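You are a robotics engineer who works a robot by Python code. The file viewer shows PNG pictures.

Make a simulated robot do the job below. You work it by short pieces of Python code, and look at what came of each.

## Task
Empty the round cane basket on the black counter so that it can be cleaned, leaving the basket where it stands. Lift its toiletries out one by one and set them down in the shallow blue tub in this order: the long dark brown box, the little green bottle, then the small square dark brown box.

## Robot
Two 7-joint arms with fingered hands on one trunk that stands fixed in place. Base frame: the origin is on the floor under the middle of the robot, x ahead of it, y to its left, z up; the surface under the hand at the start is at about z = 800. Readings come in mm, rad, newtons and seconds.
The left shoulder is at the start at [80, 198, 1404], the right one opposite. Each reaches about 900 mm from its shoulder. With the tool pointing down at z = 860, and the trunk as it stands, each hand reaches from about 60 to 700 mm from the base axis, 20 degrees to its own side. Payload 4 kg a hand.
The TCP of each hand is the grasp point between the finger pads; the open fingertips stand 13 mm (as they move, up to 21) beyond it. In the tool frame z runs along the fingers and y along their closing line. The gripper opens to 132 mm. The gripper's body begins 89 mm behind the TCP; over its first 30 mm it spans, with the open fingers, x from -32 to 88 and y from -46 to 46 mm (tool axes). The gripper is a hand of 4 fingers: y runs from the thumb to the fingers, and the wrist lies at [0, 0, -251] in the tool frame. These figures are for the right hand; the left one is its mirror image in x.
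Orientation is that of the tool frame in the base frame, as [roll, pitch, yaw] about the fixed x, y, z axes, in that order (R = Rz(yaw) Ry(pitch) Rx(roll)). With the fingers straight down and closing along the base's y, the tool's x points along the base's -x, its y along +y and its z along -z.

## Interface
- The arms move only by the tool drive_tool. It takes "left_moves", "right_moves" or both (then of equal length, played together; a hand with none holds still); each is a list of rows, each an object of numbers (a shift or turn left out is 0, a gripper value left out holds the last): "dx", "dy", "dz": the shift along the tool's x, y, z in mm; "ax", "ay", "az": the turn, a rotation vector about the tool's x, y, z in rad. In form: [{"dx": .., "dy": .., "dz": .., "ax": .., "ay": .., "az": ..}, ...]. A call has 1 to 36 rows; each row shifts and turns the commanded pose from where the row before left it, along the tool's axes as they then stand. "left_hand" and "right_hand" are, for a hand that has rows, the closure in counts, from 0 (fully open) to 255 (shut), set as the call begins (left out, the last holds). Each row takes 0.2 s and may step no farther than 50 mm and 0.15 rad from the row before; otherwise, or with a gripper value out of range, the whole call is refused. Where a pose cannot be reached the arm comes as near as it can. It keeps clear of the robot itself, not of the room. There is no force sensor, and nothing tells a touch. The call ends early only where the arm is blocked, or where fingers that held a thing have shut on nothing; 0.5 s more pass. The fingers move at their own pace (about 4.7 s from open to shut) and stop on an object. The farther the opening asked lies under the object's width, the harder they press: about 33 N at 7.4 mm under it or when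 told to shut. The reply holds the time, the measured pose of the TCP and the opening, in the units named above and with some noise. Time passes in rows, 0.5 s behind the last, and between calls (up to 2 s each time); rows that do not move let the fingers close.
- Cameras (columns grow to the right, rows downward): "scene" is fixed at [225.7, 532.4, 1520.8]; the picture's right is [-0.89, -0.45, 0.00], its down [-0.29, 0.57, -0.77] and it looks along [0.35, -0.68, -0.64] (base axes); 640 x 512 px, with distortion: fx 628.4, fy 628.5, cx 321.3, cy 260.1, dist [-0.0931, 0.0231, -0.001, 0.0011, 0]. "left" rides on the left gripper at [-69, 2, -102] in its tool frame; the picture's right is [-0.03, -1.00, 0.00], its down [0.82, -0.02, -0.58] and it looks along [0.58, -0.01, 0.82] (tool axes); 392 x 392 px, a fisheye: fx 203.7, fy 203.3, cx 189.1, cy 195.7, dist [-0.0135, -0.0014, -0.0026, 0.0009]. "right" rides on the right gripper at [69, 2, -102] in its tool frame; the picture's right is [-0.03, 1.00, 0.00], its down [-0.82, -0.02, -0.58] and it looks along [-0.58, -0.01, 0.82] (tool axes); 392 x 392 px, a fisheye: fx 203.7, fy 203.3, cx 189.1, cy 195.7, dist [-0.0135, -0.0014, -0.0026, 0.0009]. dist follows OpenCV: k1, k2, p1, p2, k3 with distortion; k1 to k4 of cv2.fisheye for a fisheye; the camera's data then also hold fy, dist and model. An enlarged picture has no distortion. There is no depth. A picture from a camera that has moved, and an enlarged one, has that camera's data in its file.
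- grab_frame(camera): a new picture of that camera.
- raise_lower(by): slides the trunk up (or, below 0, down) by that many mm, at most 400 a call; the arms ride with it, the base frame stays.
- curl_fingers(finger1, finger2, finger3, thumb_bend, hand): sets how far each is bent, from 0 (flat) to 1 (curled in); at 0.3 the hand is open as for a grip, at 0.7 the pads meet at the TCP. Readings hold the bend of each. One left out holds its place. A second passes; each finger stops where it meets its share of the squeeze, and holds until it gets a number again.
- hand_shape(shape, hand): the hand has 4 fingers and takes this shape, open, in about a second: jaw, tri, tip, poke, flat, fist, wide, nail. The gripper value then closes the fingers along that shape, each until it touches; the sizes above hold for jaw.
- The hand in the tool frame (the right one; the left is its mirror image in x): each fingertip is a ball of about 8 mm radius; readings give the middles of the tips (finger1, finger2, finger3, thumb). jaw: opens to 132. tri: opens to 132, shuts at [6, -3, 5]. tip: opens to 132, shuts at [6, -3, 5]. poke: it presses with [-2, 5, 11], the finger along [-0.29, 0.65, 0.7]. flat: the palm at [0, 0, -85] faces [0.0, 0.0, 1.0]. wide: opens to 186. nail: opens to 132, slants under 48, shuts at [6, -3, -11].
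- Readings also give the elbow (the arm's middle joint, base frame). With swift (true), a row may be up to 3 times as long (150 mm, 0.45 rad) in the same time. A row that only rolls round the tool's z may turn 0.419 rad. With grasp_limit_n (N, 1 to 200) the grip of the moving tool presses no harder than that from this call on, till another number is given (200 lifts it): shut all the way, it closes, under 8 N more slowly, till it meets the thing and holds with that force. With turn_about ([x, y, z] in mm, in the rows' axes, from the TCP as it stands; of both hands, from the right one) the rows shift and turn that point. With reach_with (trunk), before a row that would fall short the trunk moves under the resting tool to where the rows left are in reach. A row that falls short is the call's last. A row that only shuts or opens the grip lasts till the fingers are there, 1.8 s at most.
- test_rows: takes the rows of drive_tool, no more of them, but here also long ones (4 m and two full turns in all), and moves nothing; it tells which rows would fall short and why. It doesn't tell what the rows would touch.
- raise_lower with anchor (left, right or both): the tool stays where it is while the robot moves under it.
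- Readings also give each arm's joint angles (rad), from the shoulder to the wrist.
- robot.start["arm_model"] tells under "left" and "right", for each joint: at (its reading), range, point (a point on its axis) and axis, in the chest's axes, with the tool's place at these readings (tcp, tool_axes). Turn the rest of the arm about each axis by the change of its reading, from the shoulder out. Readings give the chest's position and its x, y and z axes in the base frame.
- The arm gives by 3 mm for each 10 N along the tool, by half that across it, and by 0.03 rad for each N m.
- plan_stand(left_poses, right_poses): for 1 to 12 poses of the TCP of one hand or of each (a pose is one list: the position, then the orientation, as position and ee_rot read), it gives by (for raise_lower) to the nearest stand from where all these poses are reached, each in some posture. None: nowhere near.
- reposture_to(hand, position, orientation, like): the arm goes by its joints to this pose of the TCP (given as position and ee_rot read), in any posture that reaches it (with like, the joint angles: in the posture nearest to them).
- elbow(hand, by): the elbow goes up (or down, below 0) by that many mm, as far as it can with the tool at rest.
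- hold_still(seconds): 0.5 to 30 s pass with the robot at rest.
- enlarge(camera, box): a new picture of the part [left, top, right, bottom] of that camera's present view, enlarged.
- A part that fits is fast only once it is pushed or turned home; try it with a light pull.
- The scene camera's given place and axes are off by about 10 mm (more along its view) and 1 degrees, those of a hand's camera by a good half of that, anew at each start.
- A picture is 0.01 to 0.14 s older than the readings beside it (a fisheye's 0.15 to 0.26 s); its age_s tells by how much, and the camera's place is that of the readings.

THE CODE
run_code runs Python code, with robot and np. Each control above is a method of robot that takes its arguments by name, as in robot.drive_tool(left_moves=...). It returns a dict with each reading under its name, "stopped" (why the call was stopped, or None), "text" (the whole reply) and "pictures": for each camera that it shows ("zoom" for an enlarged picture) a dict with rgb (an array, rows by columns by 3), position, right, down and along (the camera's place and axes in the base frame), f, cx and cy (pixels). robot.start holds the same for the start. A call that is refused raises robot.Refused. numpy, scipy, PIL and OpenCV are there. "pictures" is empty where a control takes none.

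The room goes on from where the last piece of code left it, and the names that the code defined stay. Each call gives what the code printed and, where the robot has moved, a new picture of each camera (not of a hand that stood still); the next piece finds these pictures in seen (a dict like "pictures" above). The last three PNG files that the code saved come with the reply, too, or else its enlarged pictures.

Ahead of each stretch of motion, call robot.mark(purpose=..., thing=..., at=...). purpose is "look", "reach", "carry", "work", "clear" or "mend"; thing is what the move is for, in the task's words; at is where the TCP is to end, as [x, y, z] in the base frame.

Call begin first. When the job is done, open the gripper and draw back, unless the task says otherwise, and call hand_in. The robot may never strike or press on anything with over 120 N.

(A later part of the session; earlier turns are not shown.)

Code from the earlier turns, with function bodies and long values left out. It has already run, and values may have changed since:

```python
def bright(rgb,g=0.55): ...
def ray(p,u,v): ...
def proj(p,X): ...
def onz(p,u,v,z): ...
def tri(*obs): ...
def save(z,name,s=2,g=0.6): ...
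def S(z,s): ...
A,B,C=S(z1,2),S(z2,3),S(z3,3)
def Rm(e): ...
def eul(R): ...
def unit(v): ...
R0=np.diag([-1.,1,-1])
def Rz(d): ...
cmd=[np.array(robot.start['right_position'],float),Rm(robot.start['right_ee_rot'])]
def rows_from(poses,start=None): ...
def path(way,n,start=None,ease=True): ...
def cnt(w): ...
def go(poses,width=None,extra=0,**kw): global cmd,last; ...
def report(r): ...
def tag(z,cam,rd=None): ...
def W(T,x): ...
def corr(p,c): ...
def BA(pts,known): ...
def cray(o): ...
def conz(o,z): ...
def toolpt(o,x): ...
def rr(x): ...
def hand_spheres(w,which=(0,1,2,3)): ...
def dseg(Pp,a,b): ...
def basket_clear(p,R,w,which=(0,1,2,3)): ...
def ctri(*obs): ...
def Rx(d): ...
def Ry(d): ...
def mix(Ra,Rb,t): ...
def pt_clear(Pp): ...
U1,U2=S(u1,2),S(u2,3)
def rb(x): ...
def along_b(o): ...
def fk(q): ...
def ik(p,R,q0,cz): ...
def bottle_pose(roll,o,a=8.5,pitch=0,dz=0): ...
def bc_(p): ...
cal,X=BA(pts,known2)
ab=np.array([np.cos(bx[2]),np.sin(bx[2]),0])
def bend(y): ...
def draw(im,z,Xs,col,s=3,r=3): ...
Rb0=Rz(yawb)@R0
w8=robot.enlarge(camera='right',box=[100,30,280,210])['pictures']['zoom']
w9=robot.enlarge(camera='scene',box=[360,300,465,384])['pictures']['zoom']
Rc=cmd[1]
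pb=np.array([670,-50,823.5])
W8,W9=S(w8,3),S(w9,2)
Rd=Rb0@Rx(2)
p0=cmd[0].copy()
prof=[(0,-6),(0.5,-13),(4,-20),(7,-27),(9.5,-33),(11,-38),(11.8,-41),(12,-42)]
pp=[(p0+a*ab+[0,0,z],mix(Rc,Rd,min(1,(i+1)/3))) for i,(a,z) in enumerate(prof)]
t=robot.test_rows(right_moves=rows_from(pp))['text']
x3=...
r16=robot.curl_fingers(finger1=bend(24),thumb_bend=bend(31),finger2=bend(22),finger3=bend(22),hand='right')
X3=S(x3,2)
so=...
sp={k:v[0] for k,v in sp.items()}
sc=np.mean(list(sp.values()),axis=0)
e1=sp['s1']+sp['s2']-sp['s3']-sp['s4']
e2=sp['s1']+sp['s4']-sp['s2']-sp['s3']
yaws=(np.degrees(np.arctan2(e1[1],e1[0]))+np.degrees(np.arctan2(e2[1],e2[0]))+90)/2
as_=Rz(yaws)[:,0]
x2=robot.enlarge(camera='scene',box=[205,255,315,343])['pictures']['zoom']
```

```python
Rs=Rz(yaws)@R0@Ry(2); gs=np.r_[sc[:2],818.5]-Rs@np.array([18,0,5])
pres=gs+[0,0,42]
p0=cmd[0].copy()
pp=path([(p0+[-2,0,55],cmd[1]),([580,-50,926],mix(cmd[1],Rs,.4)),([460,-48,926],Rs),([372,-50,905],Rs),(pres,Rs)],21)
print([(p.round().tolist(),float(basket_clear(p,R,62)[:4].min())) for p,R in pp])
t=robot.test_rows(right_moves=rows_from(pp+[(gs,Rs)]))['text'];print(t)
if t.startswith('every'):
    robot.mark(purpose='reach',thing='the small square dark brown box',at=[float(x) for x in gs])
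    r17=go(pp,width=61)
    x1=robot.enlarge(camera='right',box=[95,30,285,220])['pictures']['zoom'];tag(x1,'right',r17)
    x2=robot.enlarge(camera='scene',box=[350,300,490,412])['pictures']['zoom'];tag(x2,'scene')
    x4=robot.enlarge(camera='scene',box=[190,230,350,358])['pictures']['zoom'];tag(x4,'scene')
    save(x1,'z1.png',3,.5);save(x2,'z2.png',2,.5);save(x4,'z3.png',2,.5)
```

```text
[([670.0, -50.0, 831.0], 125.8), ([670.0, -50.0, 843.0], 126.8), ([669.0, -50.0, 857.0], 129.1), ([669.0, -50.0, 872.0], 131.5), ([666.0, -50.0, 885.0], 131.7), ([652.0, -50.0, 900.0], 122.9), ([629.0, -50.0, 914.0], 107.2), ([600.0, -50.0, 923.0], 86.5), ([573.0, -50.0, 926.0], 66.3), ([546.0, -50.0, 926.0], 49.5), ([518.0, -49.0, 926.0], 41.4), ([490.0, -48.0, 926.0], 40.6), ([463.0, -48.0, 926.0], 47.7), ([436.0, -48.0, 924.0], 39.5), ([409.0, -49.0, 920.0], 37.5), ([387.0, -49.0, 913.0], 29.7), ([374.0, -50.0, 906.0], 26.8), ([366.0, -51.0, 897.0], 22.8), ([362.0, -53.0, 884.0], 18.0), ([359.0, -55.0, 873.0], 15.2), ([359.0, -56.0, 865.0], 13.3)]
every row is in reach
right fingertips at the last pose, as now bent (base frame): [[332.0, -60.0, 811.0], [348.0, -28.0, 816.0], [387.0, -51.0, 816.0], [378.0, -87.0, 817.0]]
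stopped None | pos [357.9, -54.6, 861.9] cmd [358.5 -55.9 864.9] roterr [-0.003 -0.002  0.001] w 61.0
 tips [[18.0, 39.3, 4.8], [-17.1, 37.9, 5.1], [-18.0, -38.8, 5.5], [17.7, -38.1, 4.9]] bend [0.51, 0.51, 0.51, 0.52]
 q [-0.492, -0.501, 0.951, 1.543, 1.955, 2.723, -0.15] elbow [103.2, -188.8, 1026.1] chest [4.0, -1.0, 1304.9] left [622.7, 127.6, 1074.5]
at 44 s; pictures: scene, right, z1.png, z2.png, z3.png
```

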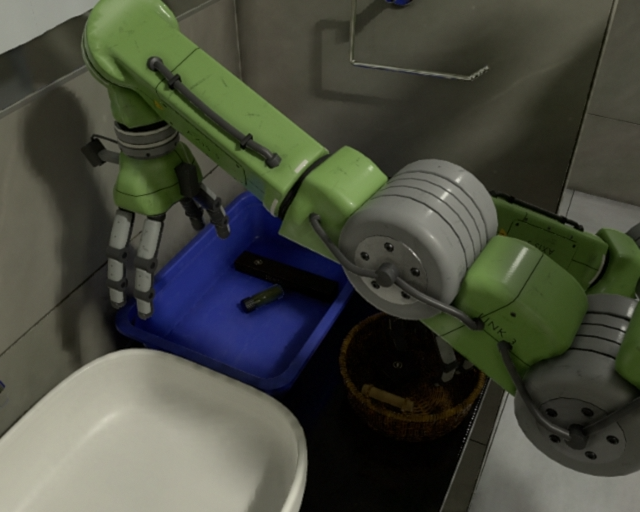

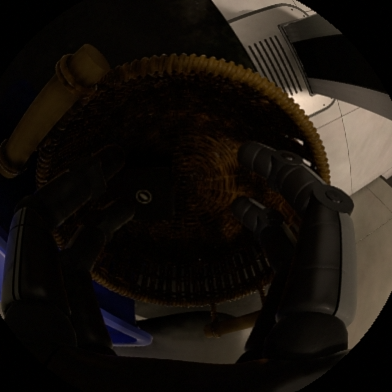

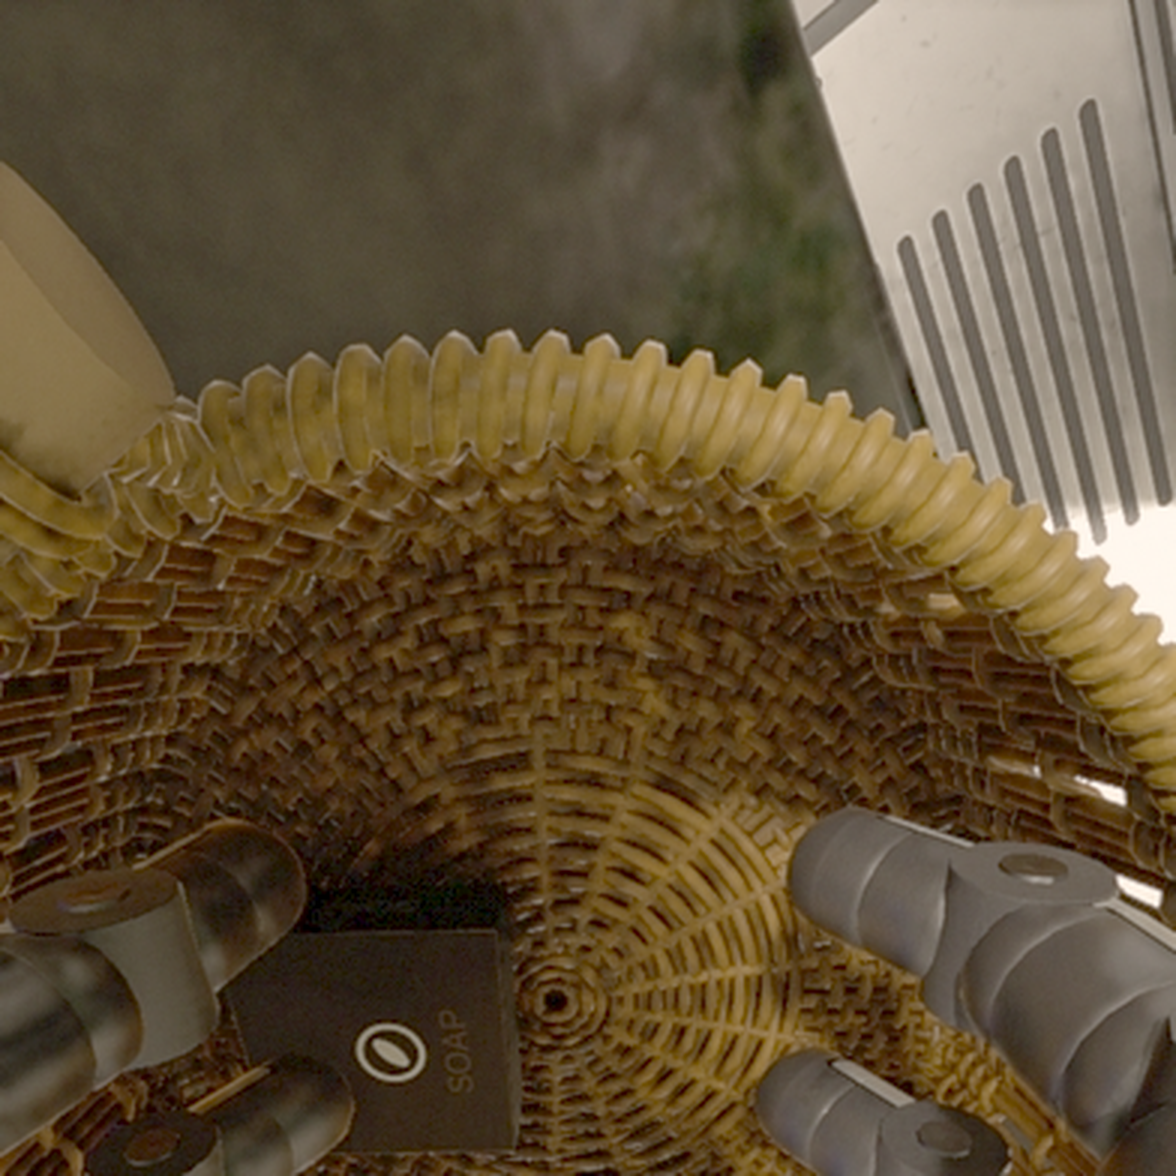

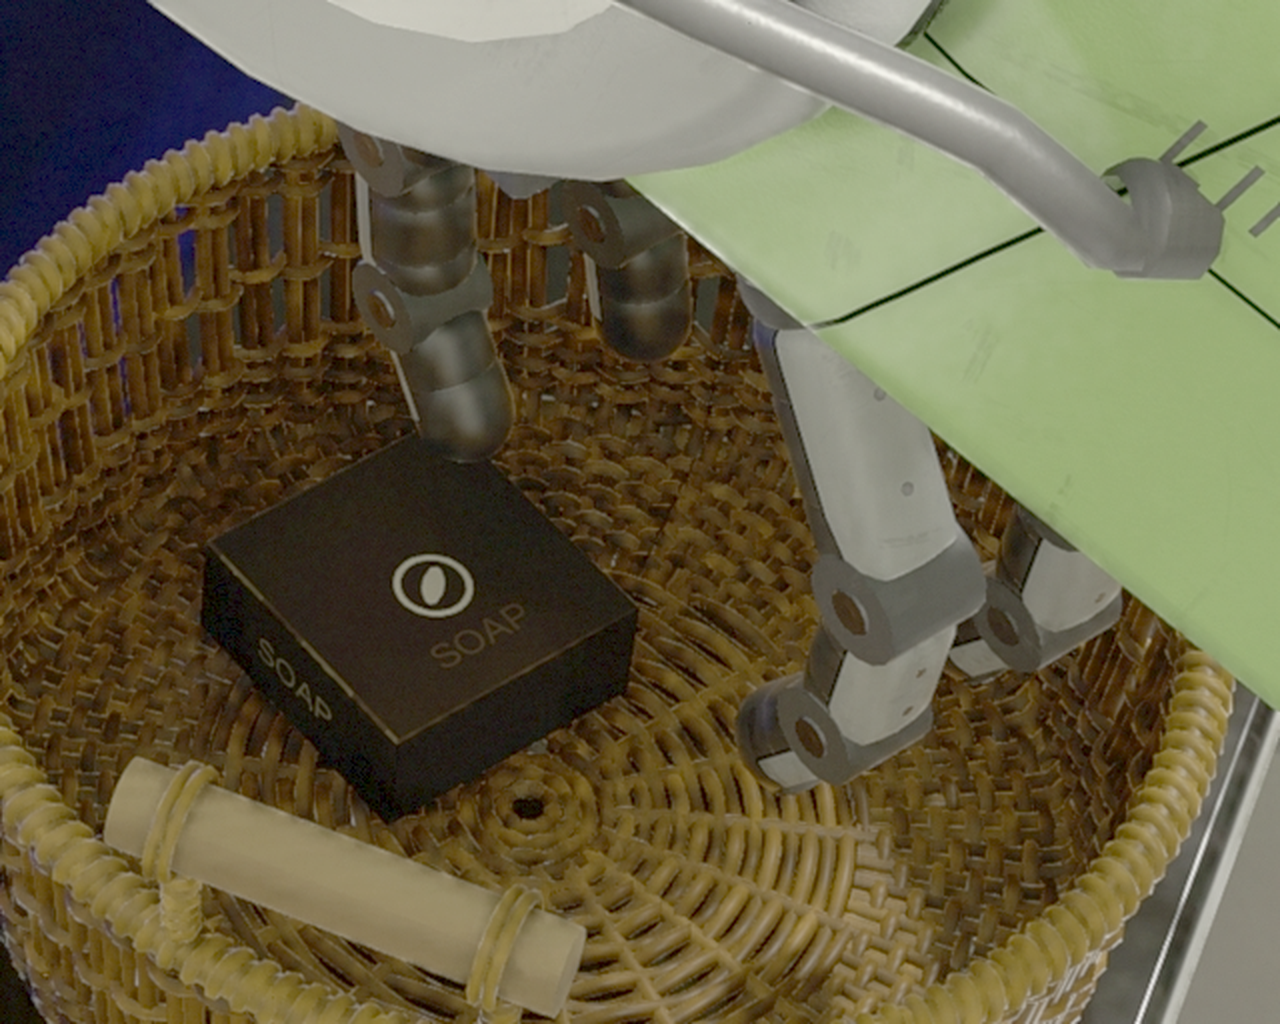

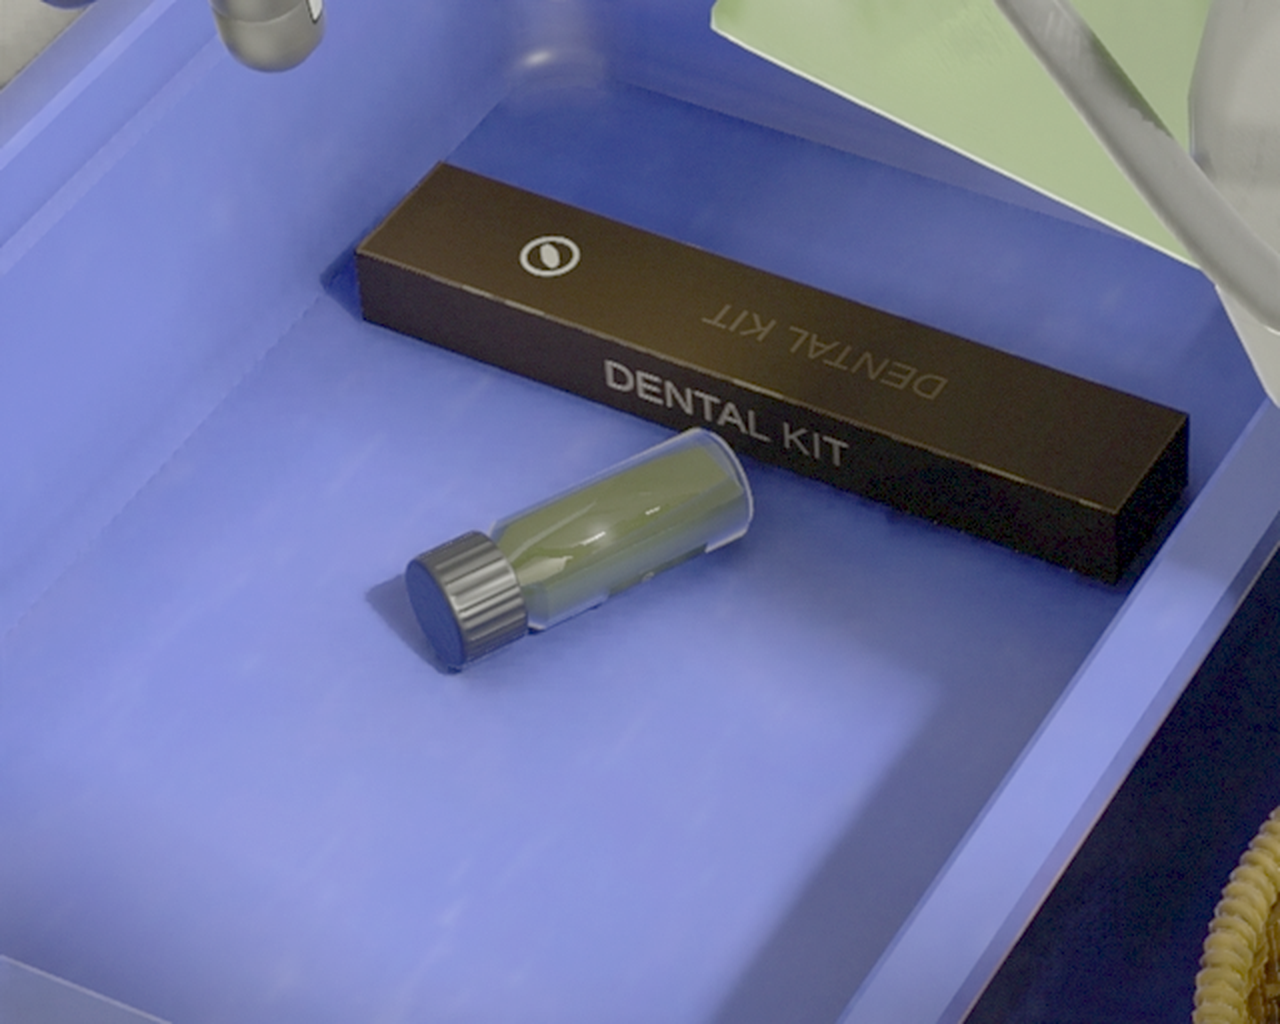

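```python
X1,X2=S(x1,3),S(x2,2)
print('basket centre',ctri(X1(553,1000),X2(527,806)),X['bc'],conz(X2(527,806),804.4),conz(U1(526,899),804.4))
print('handle',conz(X2(566,975),896),conz(A(648,713),896))
print('s2',ctri(X1(514,1152),X2(398,743)),'s3',ctri(X1(497,930),X2(638,612)),'logo',ctri(X1(391,1052),X2(433,585)))
print('s1',conz(X2(207,545),827),'s4',conz(X2(443,423),827))
x5=robot.enlarge(camera='right',box=[85,130,215,260])['pictures']['zoom'];tag(x5,'right',r17)
x6=robot.enlarge(camera='scene',box=[350,300,490,412])['pictures']['zoom'];tag(x6,'scene')
x7=robot.enlarge(camera='left',box=[215,180,295,260])['pictures']['zoom'];tag(x7,'left',r17)
save(x5,'z1.png',3,.5);save(x6,'z2.png',2,.5);save(x7,'z3.png',3,.5)
```

```text
basket centre (array([376. , -30.9, 806.7]), [0.8, 0.8]) [374.996 -32.185 804.3  ] [375.636 -32.426 804.4  ] [375.117 -32.07  804.4  ]
handle [342.411  64.301 896.   ] [342.718  63.237 896.   ]
s2 (array([393.7, -16. , 829.1]), [0.8, 0.8]) s3 (array([369.2, -57.5, 829.1]), [0.8, 0.8]) logo (array([399.9, -47.7, 829.7]), [0.3, 0.3])
s1 [435.951 -41.389 827.   ] s4 [411.312 -83.079 827.   ]
at 44 s; pictures: z1.png, z2.png, z3.png
```

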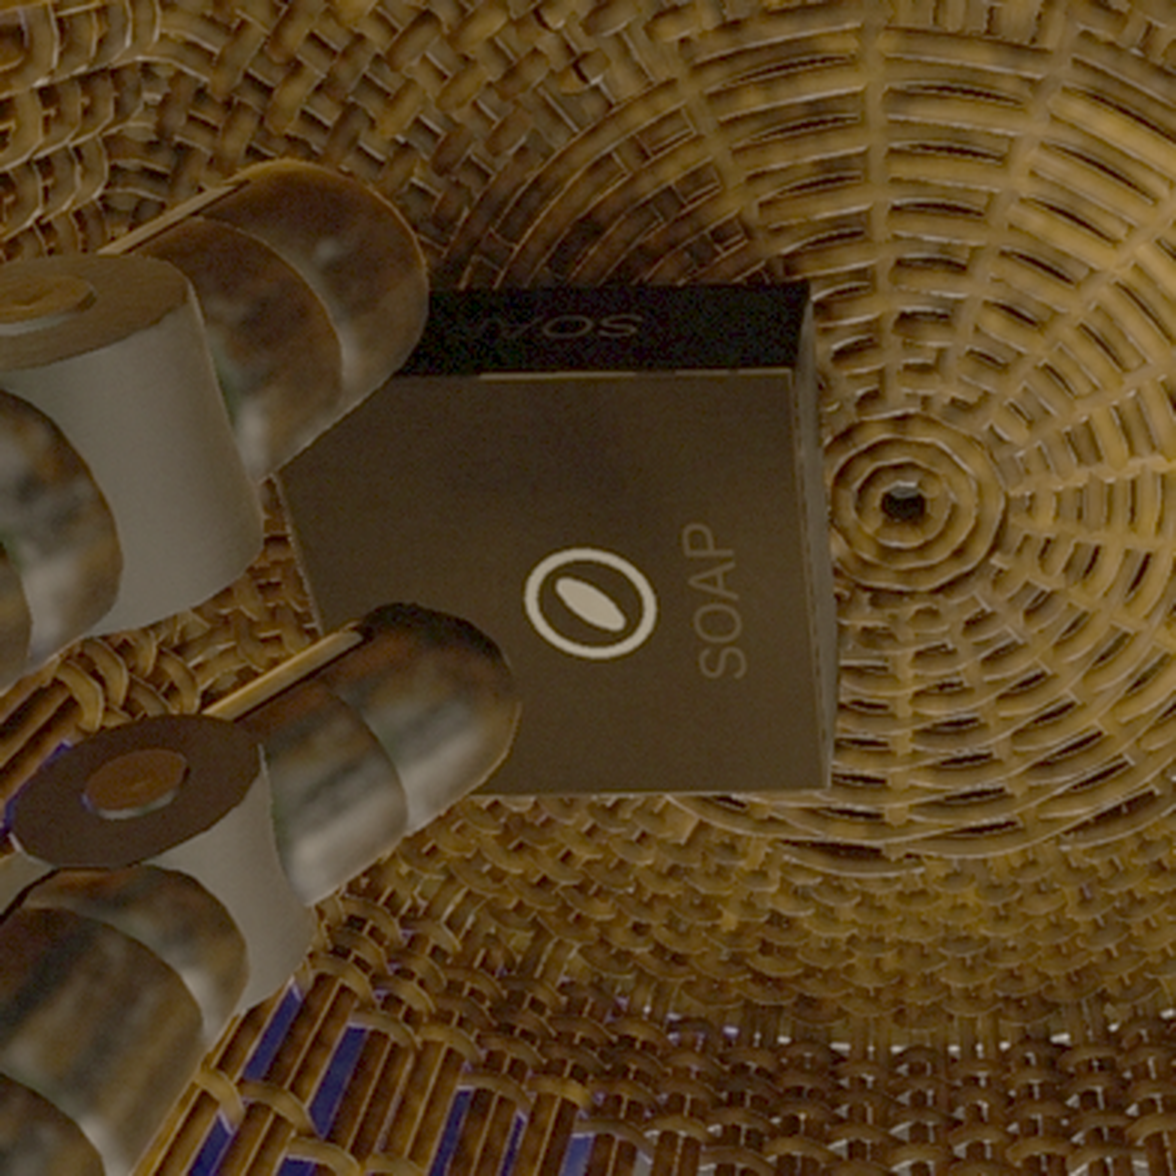

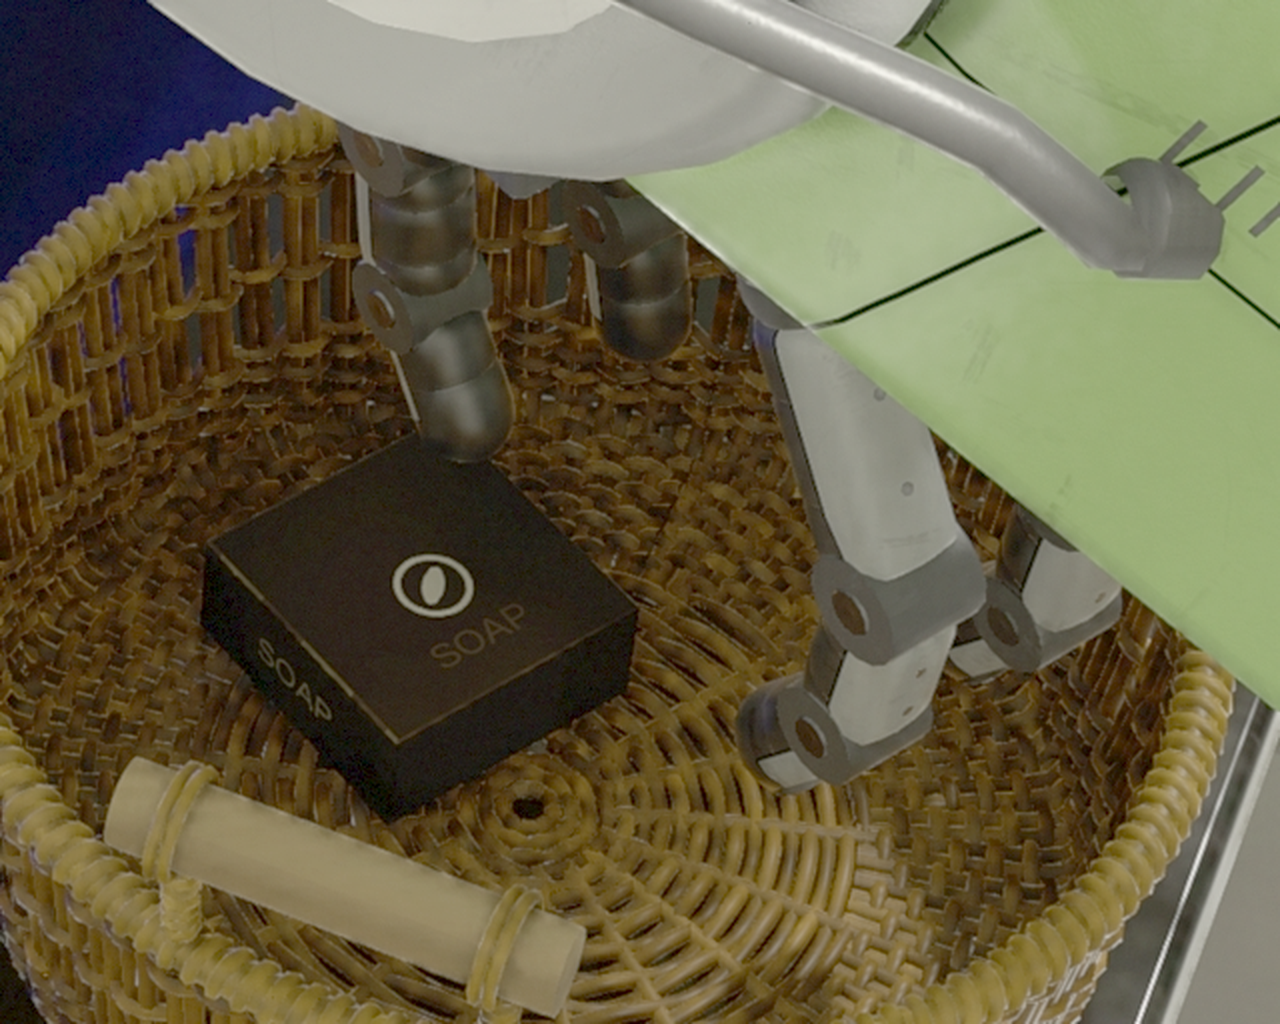

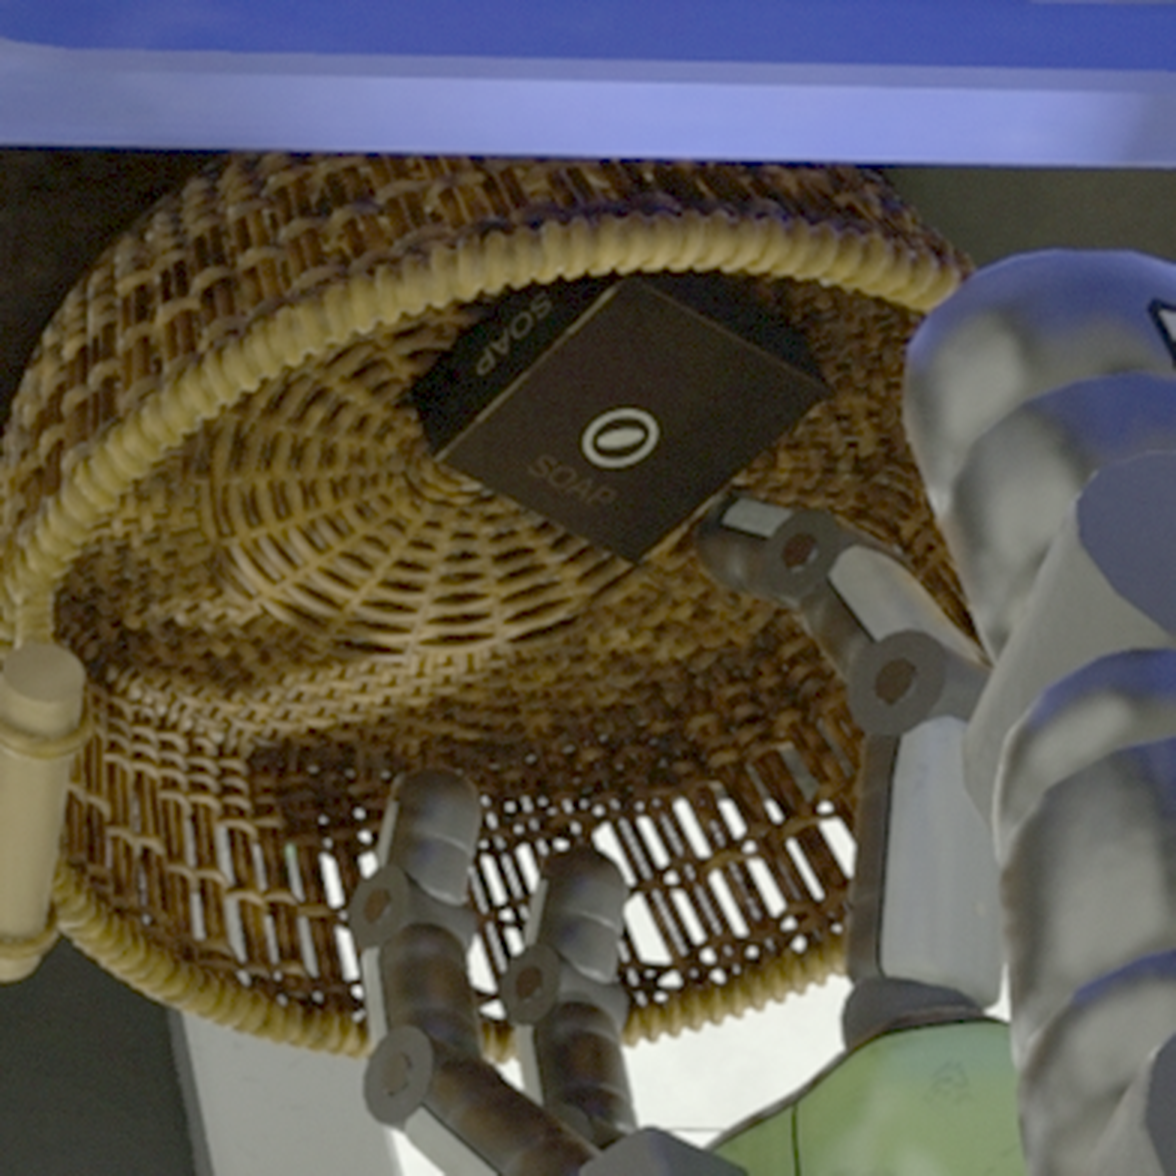

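```python
X7=S(x7,3)
sp={'s1':ctri(X2(207,545),X7(631,279))[0],'s2':ctri(X1(514,1152),X2(398,743),X7(436,460))[0],'s3':ctri(X1(497,930),X2(638,612),X7(637,566))[0],'s4':conz(X7(832,388),827.5)}
print(sp)
sc=np.array([402.0,-49.2,827.5]); yaw2=59.4-90; ns=Rz(yaw2)[:,0]
cmd[0]=cmd[0]+0.7*(np.array(r17['right_position'])-cmd[0])
for pitch in (0,-3,-5):
    R=Rz(yaw2)@R0@Ry(pitch); g=np.r_[sc[:2],818]-5*R[:,2]
    print(pitch,R[:,2],np.min([basket_clear(g-t*R[:,2],R,61) for t in range(0,40,4)],axis=0))
Rs=Rz(yaw2)@R0@Ry(-4); gs=np.r_[sc[:2],818]-5*Rs[:,2]
pp=path([([381,-41,866],mix(cmd[1],Rs,.55)),(gs-27*Rs[:,2],Rs)],13)
pp+=[(gs-k*Rs[:,2],Rs) for k in (20,12,5,1.5,0)]
cl=[float(basket_clear(p,R,61)[:4].min()) for p,R in pp]
print([(p.round().tolist(),c) for (p,R),c in zip(pp,cl)])
mx=max(np.linalg.norm([r['ax'],r['ay'],r['az']]) for r in rows_from(pp)); print(mx)
if mx>0.148:
    pp=path([([381,-41,866],mix(cmd[1],Rs,.55)),(gs-27*Rs[:,2],Rs)],16)+pp[-5:]
t=robot.test_rows(right_moves=rows_from(pp))['text'];print(t)
if t.startswith('every') and min(cl)>5:
    robot.mark(purpose='reach',thing='the small square dark brown box',at=[float(x) for x in gs])
    r18=go(pp[:-5])
    x1=robot.enlarge(camera='right',box=[95,70,285,260])['pictures']['zoom'];tag(x1,'right',r18)
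    x2=robot.enlarge(camera='scene',box=[335,300,475,412])['pictures']['zoom'];tag(x2,'scene')
    save(x1,'z1.png',3,.5);save(x2,'z2.png',2,.5)
```

```text
{'s1': array([435.8, -40.7, 827.6]), 's2': array([394.3, -15.7, 828. ]), 's3': array([369.6, -57.6, 828.1]), 's4': array([412.728, -81.748, 827.5  ])}
0 [ 0.  0. -1.] [ 6.4  8.6 39.4  4.9  3.7]
-3 [ 0.045 -0.027 -0.999] [ 8.3 10.  37.   6.9  2.8]
-5 [ 0.075 -0.044 -0.996] [ 9.5 10.6 35.5  8.3  2.1]
[([359.0, -54.0, 863.0], 13.9), ([361.0, -51.0, 864.0], 13.6), ([364.0, -49.0, 865.0], 13.5), ([368.0, -46.0, 865.0], 13.5), ([372.0, -43.0, 866.0], 13.9), ([377.0, -42.0, 866.0], 14.8), ([381.0, -41.0, 866.0], 16.2), ([386.0, -41.0, 865.0], 17.8), ([390.0, -42.0, 862.0], 14.4), ([394.0, -44.0, 858.0], 11.6), ([397.0, -46.0, 854.0], 9.6), ([399.0, -47.0, 852.0], 8.3), ([400.0, -48.0, 850.0], 7.7), ([400.0, -48.0, 843.0], 7.9), ([401.0, -49.0, 835.0], 10.3), ([401.0, -49.0, 828.0], 9.8), ([402.0, -49.0, 824.0], 9.3), ([402.0, -49.0, 823.0], 8.9)]
0.1726007962882026
every row is in reach
right fingertips at the last pose, as now bent (base frame): [[407.0, -6.0, 817.0], [437.0, -26.0, 820.0], [398.0, -92.0, 819.0], [368.0, -73.0, 817.0]]
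stopped None | pos [400.6, -46.3, 851.1] cmd [400.1 -48.1 849.9] roterr [ 0.002 -0.     0.006] w 61.0
 tips [[18.0, 39.3, 4.8], [-17.1, 37.9, 5.1], [-18.0, -38.8, 5.5], [17.7, -38.1, 4.9]] bend [0.51, 0.51, 0.51, 0.52]
 q [-0.483, -0.099, 0.342, 1.843, 1.822, 2.813, 1.311] elbow [133.8, -166.9, 983.5] chest [4.2, -0.8, 1304.8] left [622.6, 127.8, 1074.5]
at 48 s; pictures: scene, right, z1.png, z2.png
```

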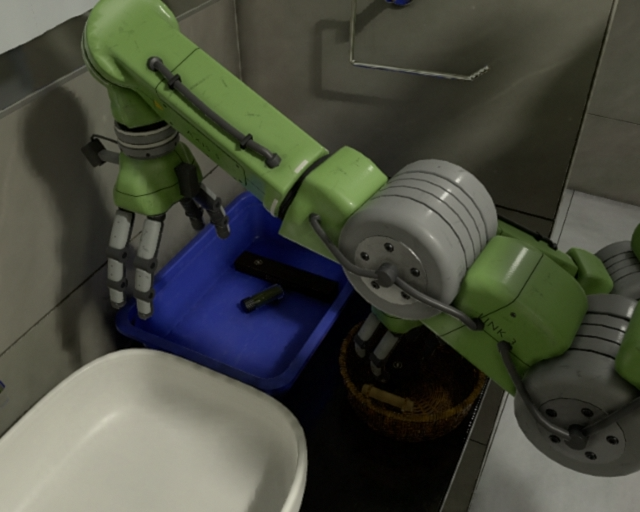

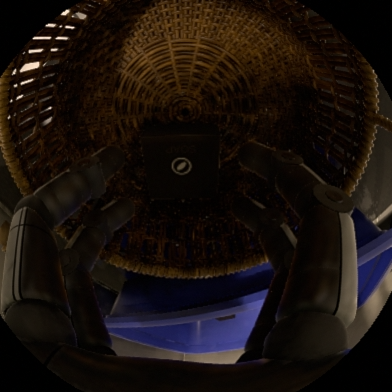

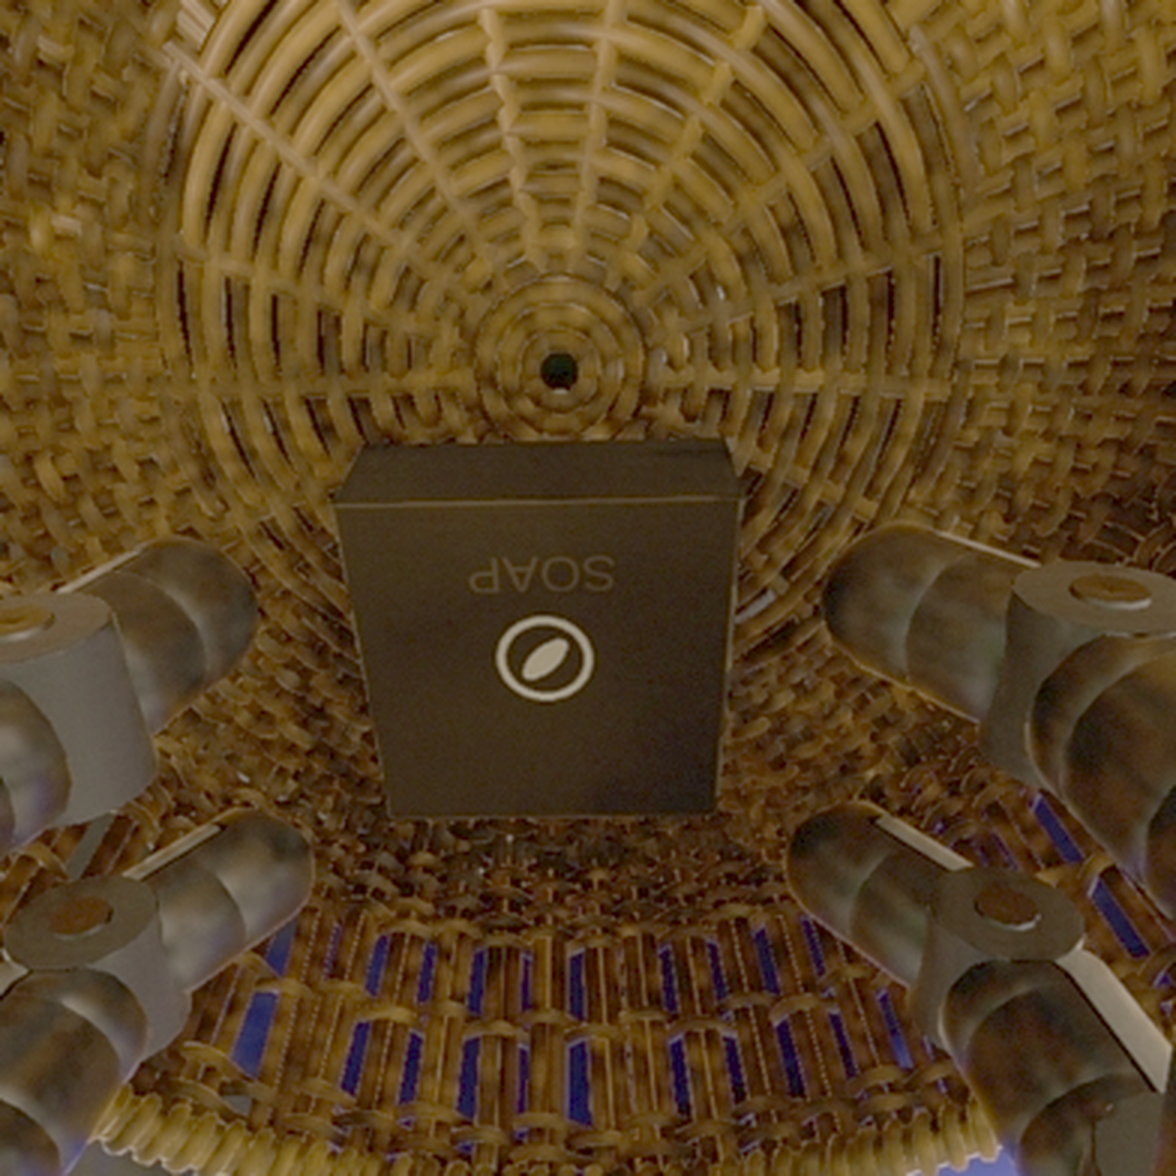

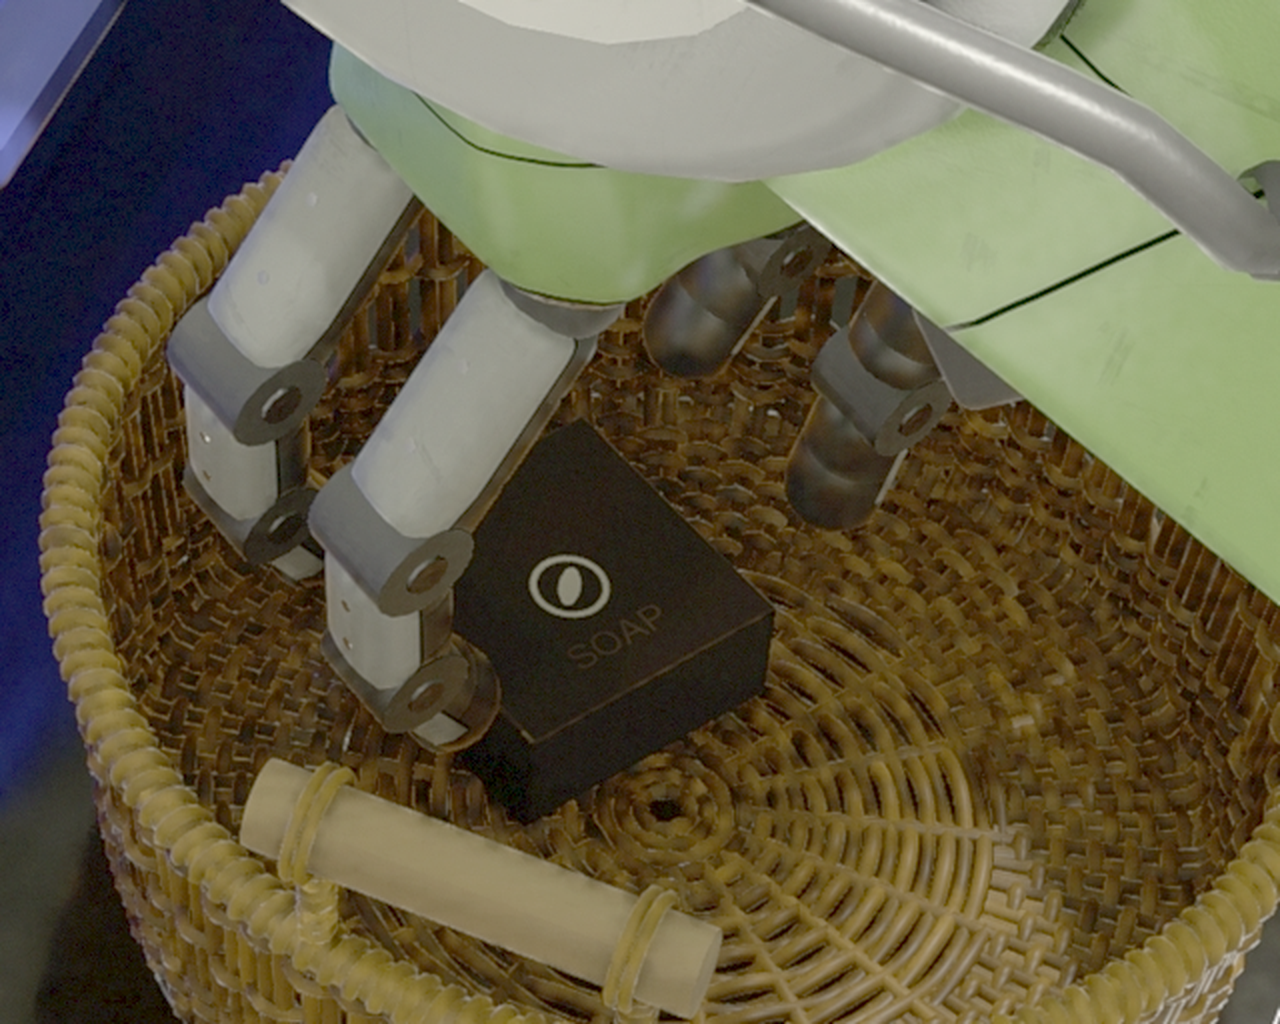

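```python
X1=S(x1,3); T=x1['T']
cs=np.array([T[1].T@(conz(o,827.5)-T[0]) for o in [X1(335,505),X1(742,497),X1(717,812),X1(390,815)]]); print(cs.round(1),cs.mean(0))
c=cs.mean(0); d=np.array([c[0]+0.6,0,c[2]+9.5-5]); print(d)
if abs(d[0])<5 and 24<d[2]<32:
    r19=go(path([(cmd[0]+Rs@d,Rs)],5))
    r20=go([],width=0,extra=1,grasp_limit_n=10)
    x1=robot.enlarge(camera='right',box=[95,70,285,260])['pictures']['zoom'];tag(x1,'right',r20)
    x2=robot.enlarge(camera='scene',box=[335,300,475,412])['pictures']['zoom'];tag(x2,'scene')
    save(x1,'z1.png',3,.5);save(x2,'z2.png',2,.5)
```

```text
[[ 23.7 -28.2  22. ]
 [ 24.1  20.   21.9]
 [-23.9  20.5  25.3]
 [-24.  -28.3  25.4]] [-0.044 -3.988 23.667]
[ 0.556  0.    28.167]
stopped None | pos [402.5, -47.6, 820.9] cmd [401.3 -48.8 821.8] roterr [ 0.002 -0.     0.004] w 61.0
 tips [[18.0, 39.3, 4.8], [-17.1, 37.9, 5.1], [-18.0, -38.8, 5.5], [17.7, -38.1, 4.9]] bend [0.51, 0.51, 0.51, 0.52]
 q [-0.483, -0.038, 0.178, 1.874, 2.005, 2.606, 1.496] elbow [128.8, -173.5, 977.1] chest [4.1, -0.9, 1304.9] left [622.6, 127.7, 1074.5]
stopped None | pos [402.2, -47.6, 820.8] cmd [401.3 -48.8 821.8] roterr [ 0.002 -0.     0.004] w 44.1
 tips [[18.3, 30.4, 4.5], [-17.2, 32.0, 4.3], [-17.7, -29.7, 5.3], [18.1, -30.9, 4.7]] bend [0.56, 0.56, 0.57, 0.57]
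 q [-0.483, -0.04, 0.178, 1.876, 2.007, 2.606, 1.496] elbow [126.6, -172.1, 972.5] chest [4.1, -0.9, 1304.8] left [622.6, 127.7, 1074.5]
at 50 s; pictures: scene, right, z1.png, z2.png
```

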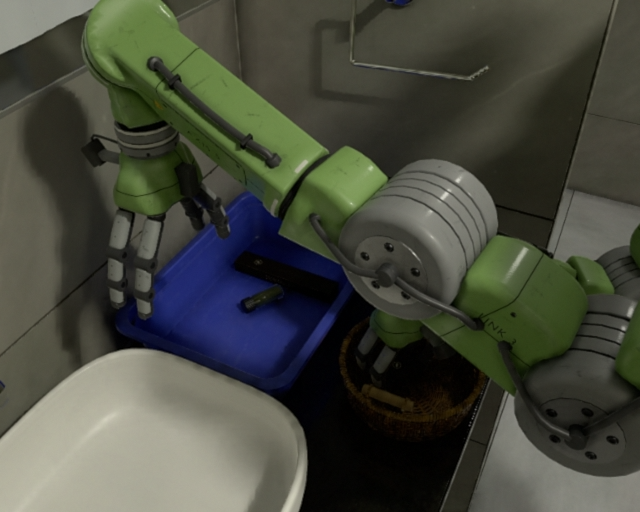

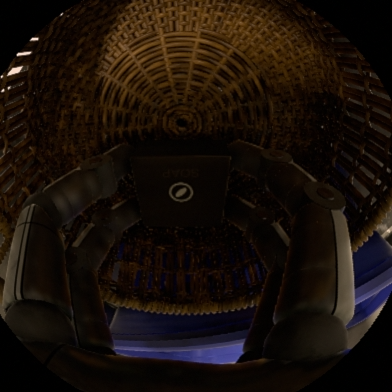

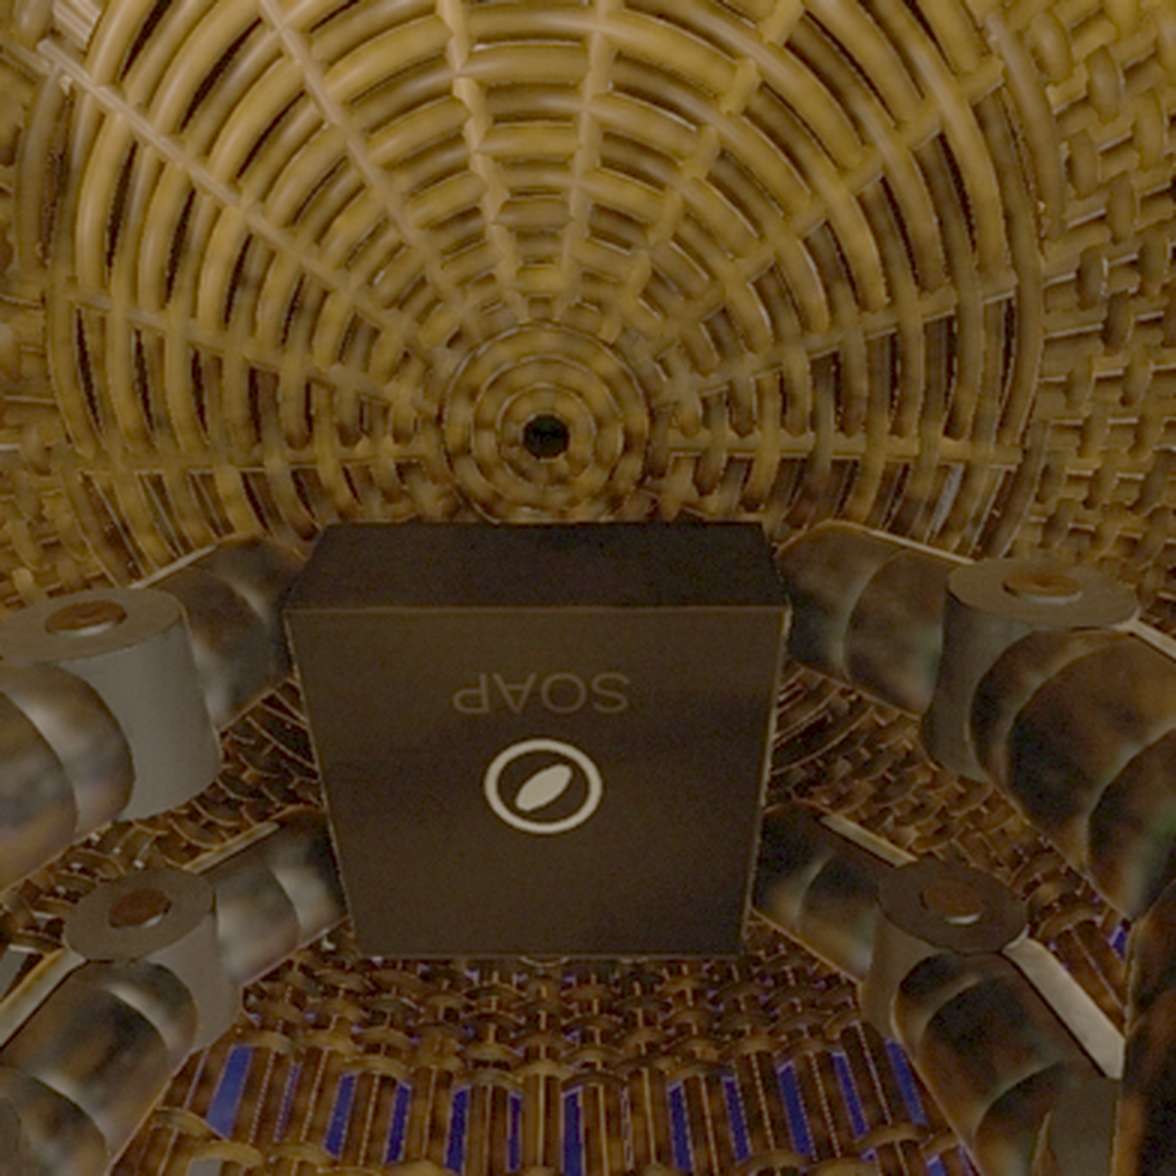

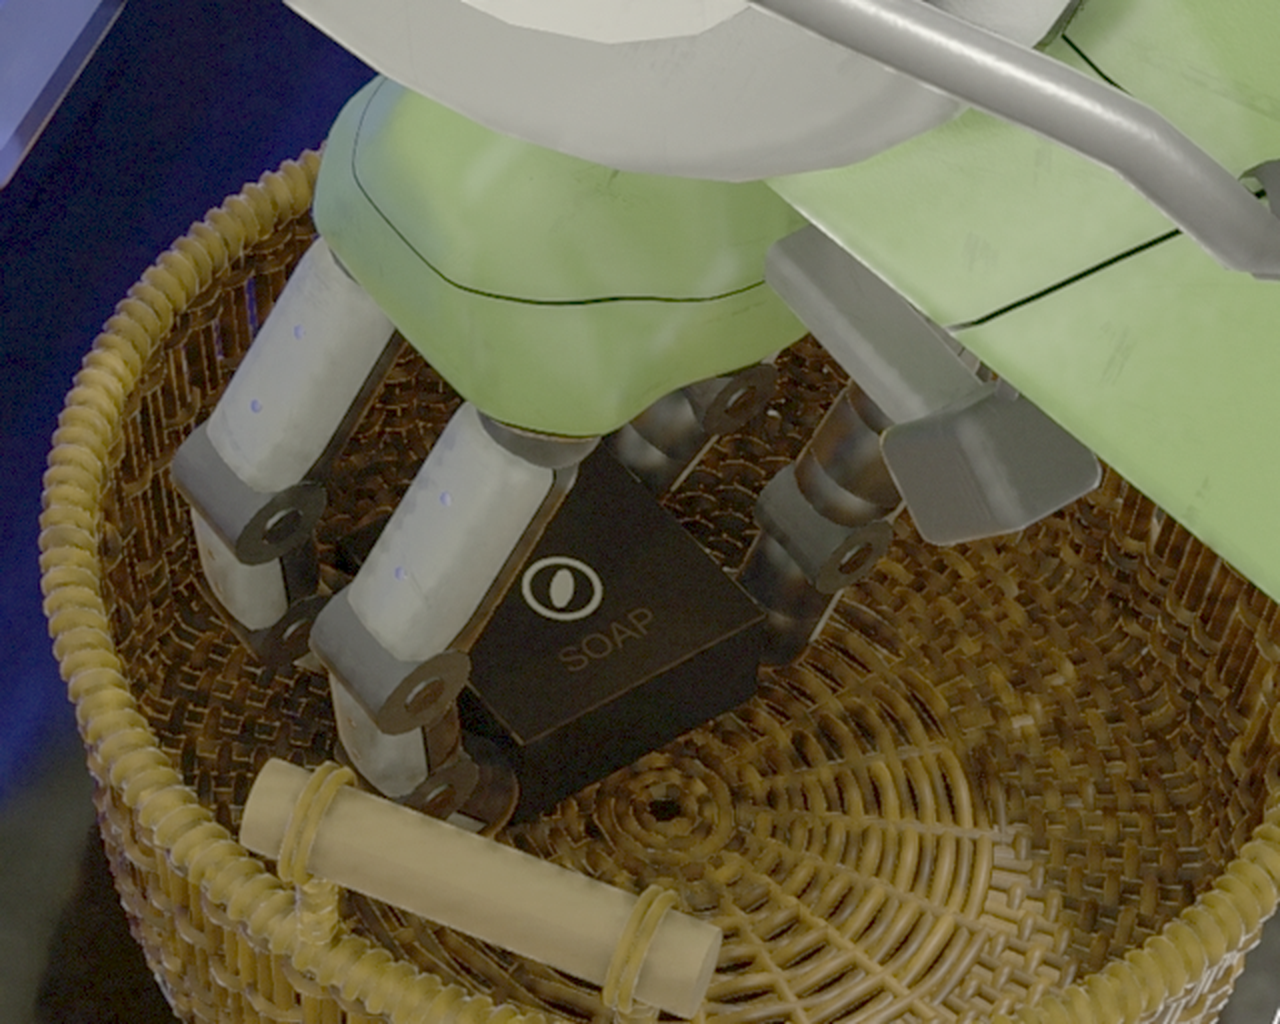

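```python
ps=np.array([598,-35,820.5]); p0=cmd[0].copy()
pp=path([(p0+[-3,2,62],Rs),([450,-42,930],Rs),([545,-38,932],Rs),(ps+[-1,0,72],Rs),(ps+[0,0,30],Rs)],20)
print([(p.round().tolist(),float(basket_clear(p,R,50)[:4].min())) for p,R in pp])
t=robot.test_rows(right_moves=rows_from(pp+[(ps,Rs)]))['text'];print(t)
if t.startswith('every'):
    robot.mark(purpose='carry',thing='the small square dark brown box',at=[float(x) for x in ps])
    r21=go(pp)
    x1=robot.grab_frame(camera='right')['pictures']['right'];tag(x1,'right',r21)
    x2=robot.enlarge(camera='scene',box=[190,240,360,376])['pictures']['zoom'];tag(x2,'scene')
    x3=robot.enlarge(camera='scene',box=[325,300,505,444])['pictures']['zoom'];tag(x3,'scene')
    save(x1,'z1.png',3,.5);save(x2,'z2.png',2,.5);save(x3,'z3.png',1,.5)
```

```text
[([401.0, -49.0, 828.0], 11.2), ([400.0, -48.0, 838.0], 9.8), ([399.0, -48.0, 851.0], 8.4), ([398.0, -48.0, 865.0], 12.0), ([398.0, -47.0, 880.0], 15.9), ([402.0, -46.0, 896.0], 21.2), ([418.0, -44.0, 914.0], 31.4), ([439.0, -43.0, 928.0], 43.9), ([460.0, -41.0, 930.0], 44.6), ([484.0, -40.0, 931.0], 47.0), ([510.0, -39.0, 932.0], 46.2), ([533.0, -39.0, 932.0], 53.9), ([554.0, -38.0, 931.0], 64.7), ([576.0, -36.0, 920.0], 74.1), ([592.0, -35.0, 905.0], 81.5), ([597.0, -35.0, 891.0], 81.4), ([598.0, -35.0, 879.0], 77.7), ([598.0, -35.0, 867.0], 75.3), ([598.0, -35.0, 857.0], 73.5), ([598.0, -35.0, 850.0], 72.3)]
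every row is in reach
right fingertips at the last pose, as now bent (base frame): [[599.0, 0.0, 815.0], [630.0, -18.0, 818.0], [599.0, -70.0, 818.0], [568.0, -52.0, 815.0]]
stopped None | pos [599.9, -33.3, 851.2] cmd [598.  -35.  850.5] roterr [ 0.002 -0.     0.006] w 44.4
 tips [[18.3, 30.4, 4.5], [-18.0, 30.1, 5.0], [-17.7, -29.7, 5.3], [18.1, -30.9, 4.7]] bend [0.56, 0.57, 0.57, 0.57]
 q [-0.332, 0.511, 0.264, 1.044, 2.299, 2.215, 1.642] elbow [294.0, -123.1, 1063.1] chest [3.7, 0.1, 1305.0] left [622.7, 127.8, 1074.5]
at 55 s; pictures: scene, right, z1.png, z2.png, z3.png
```

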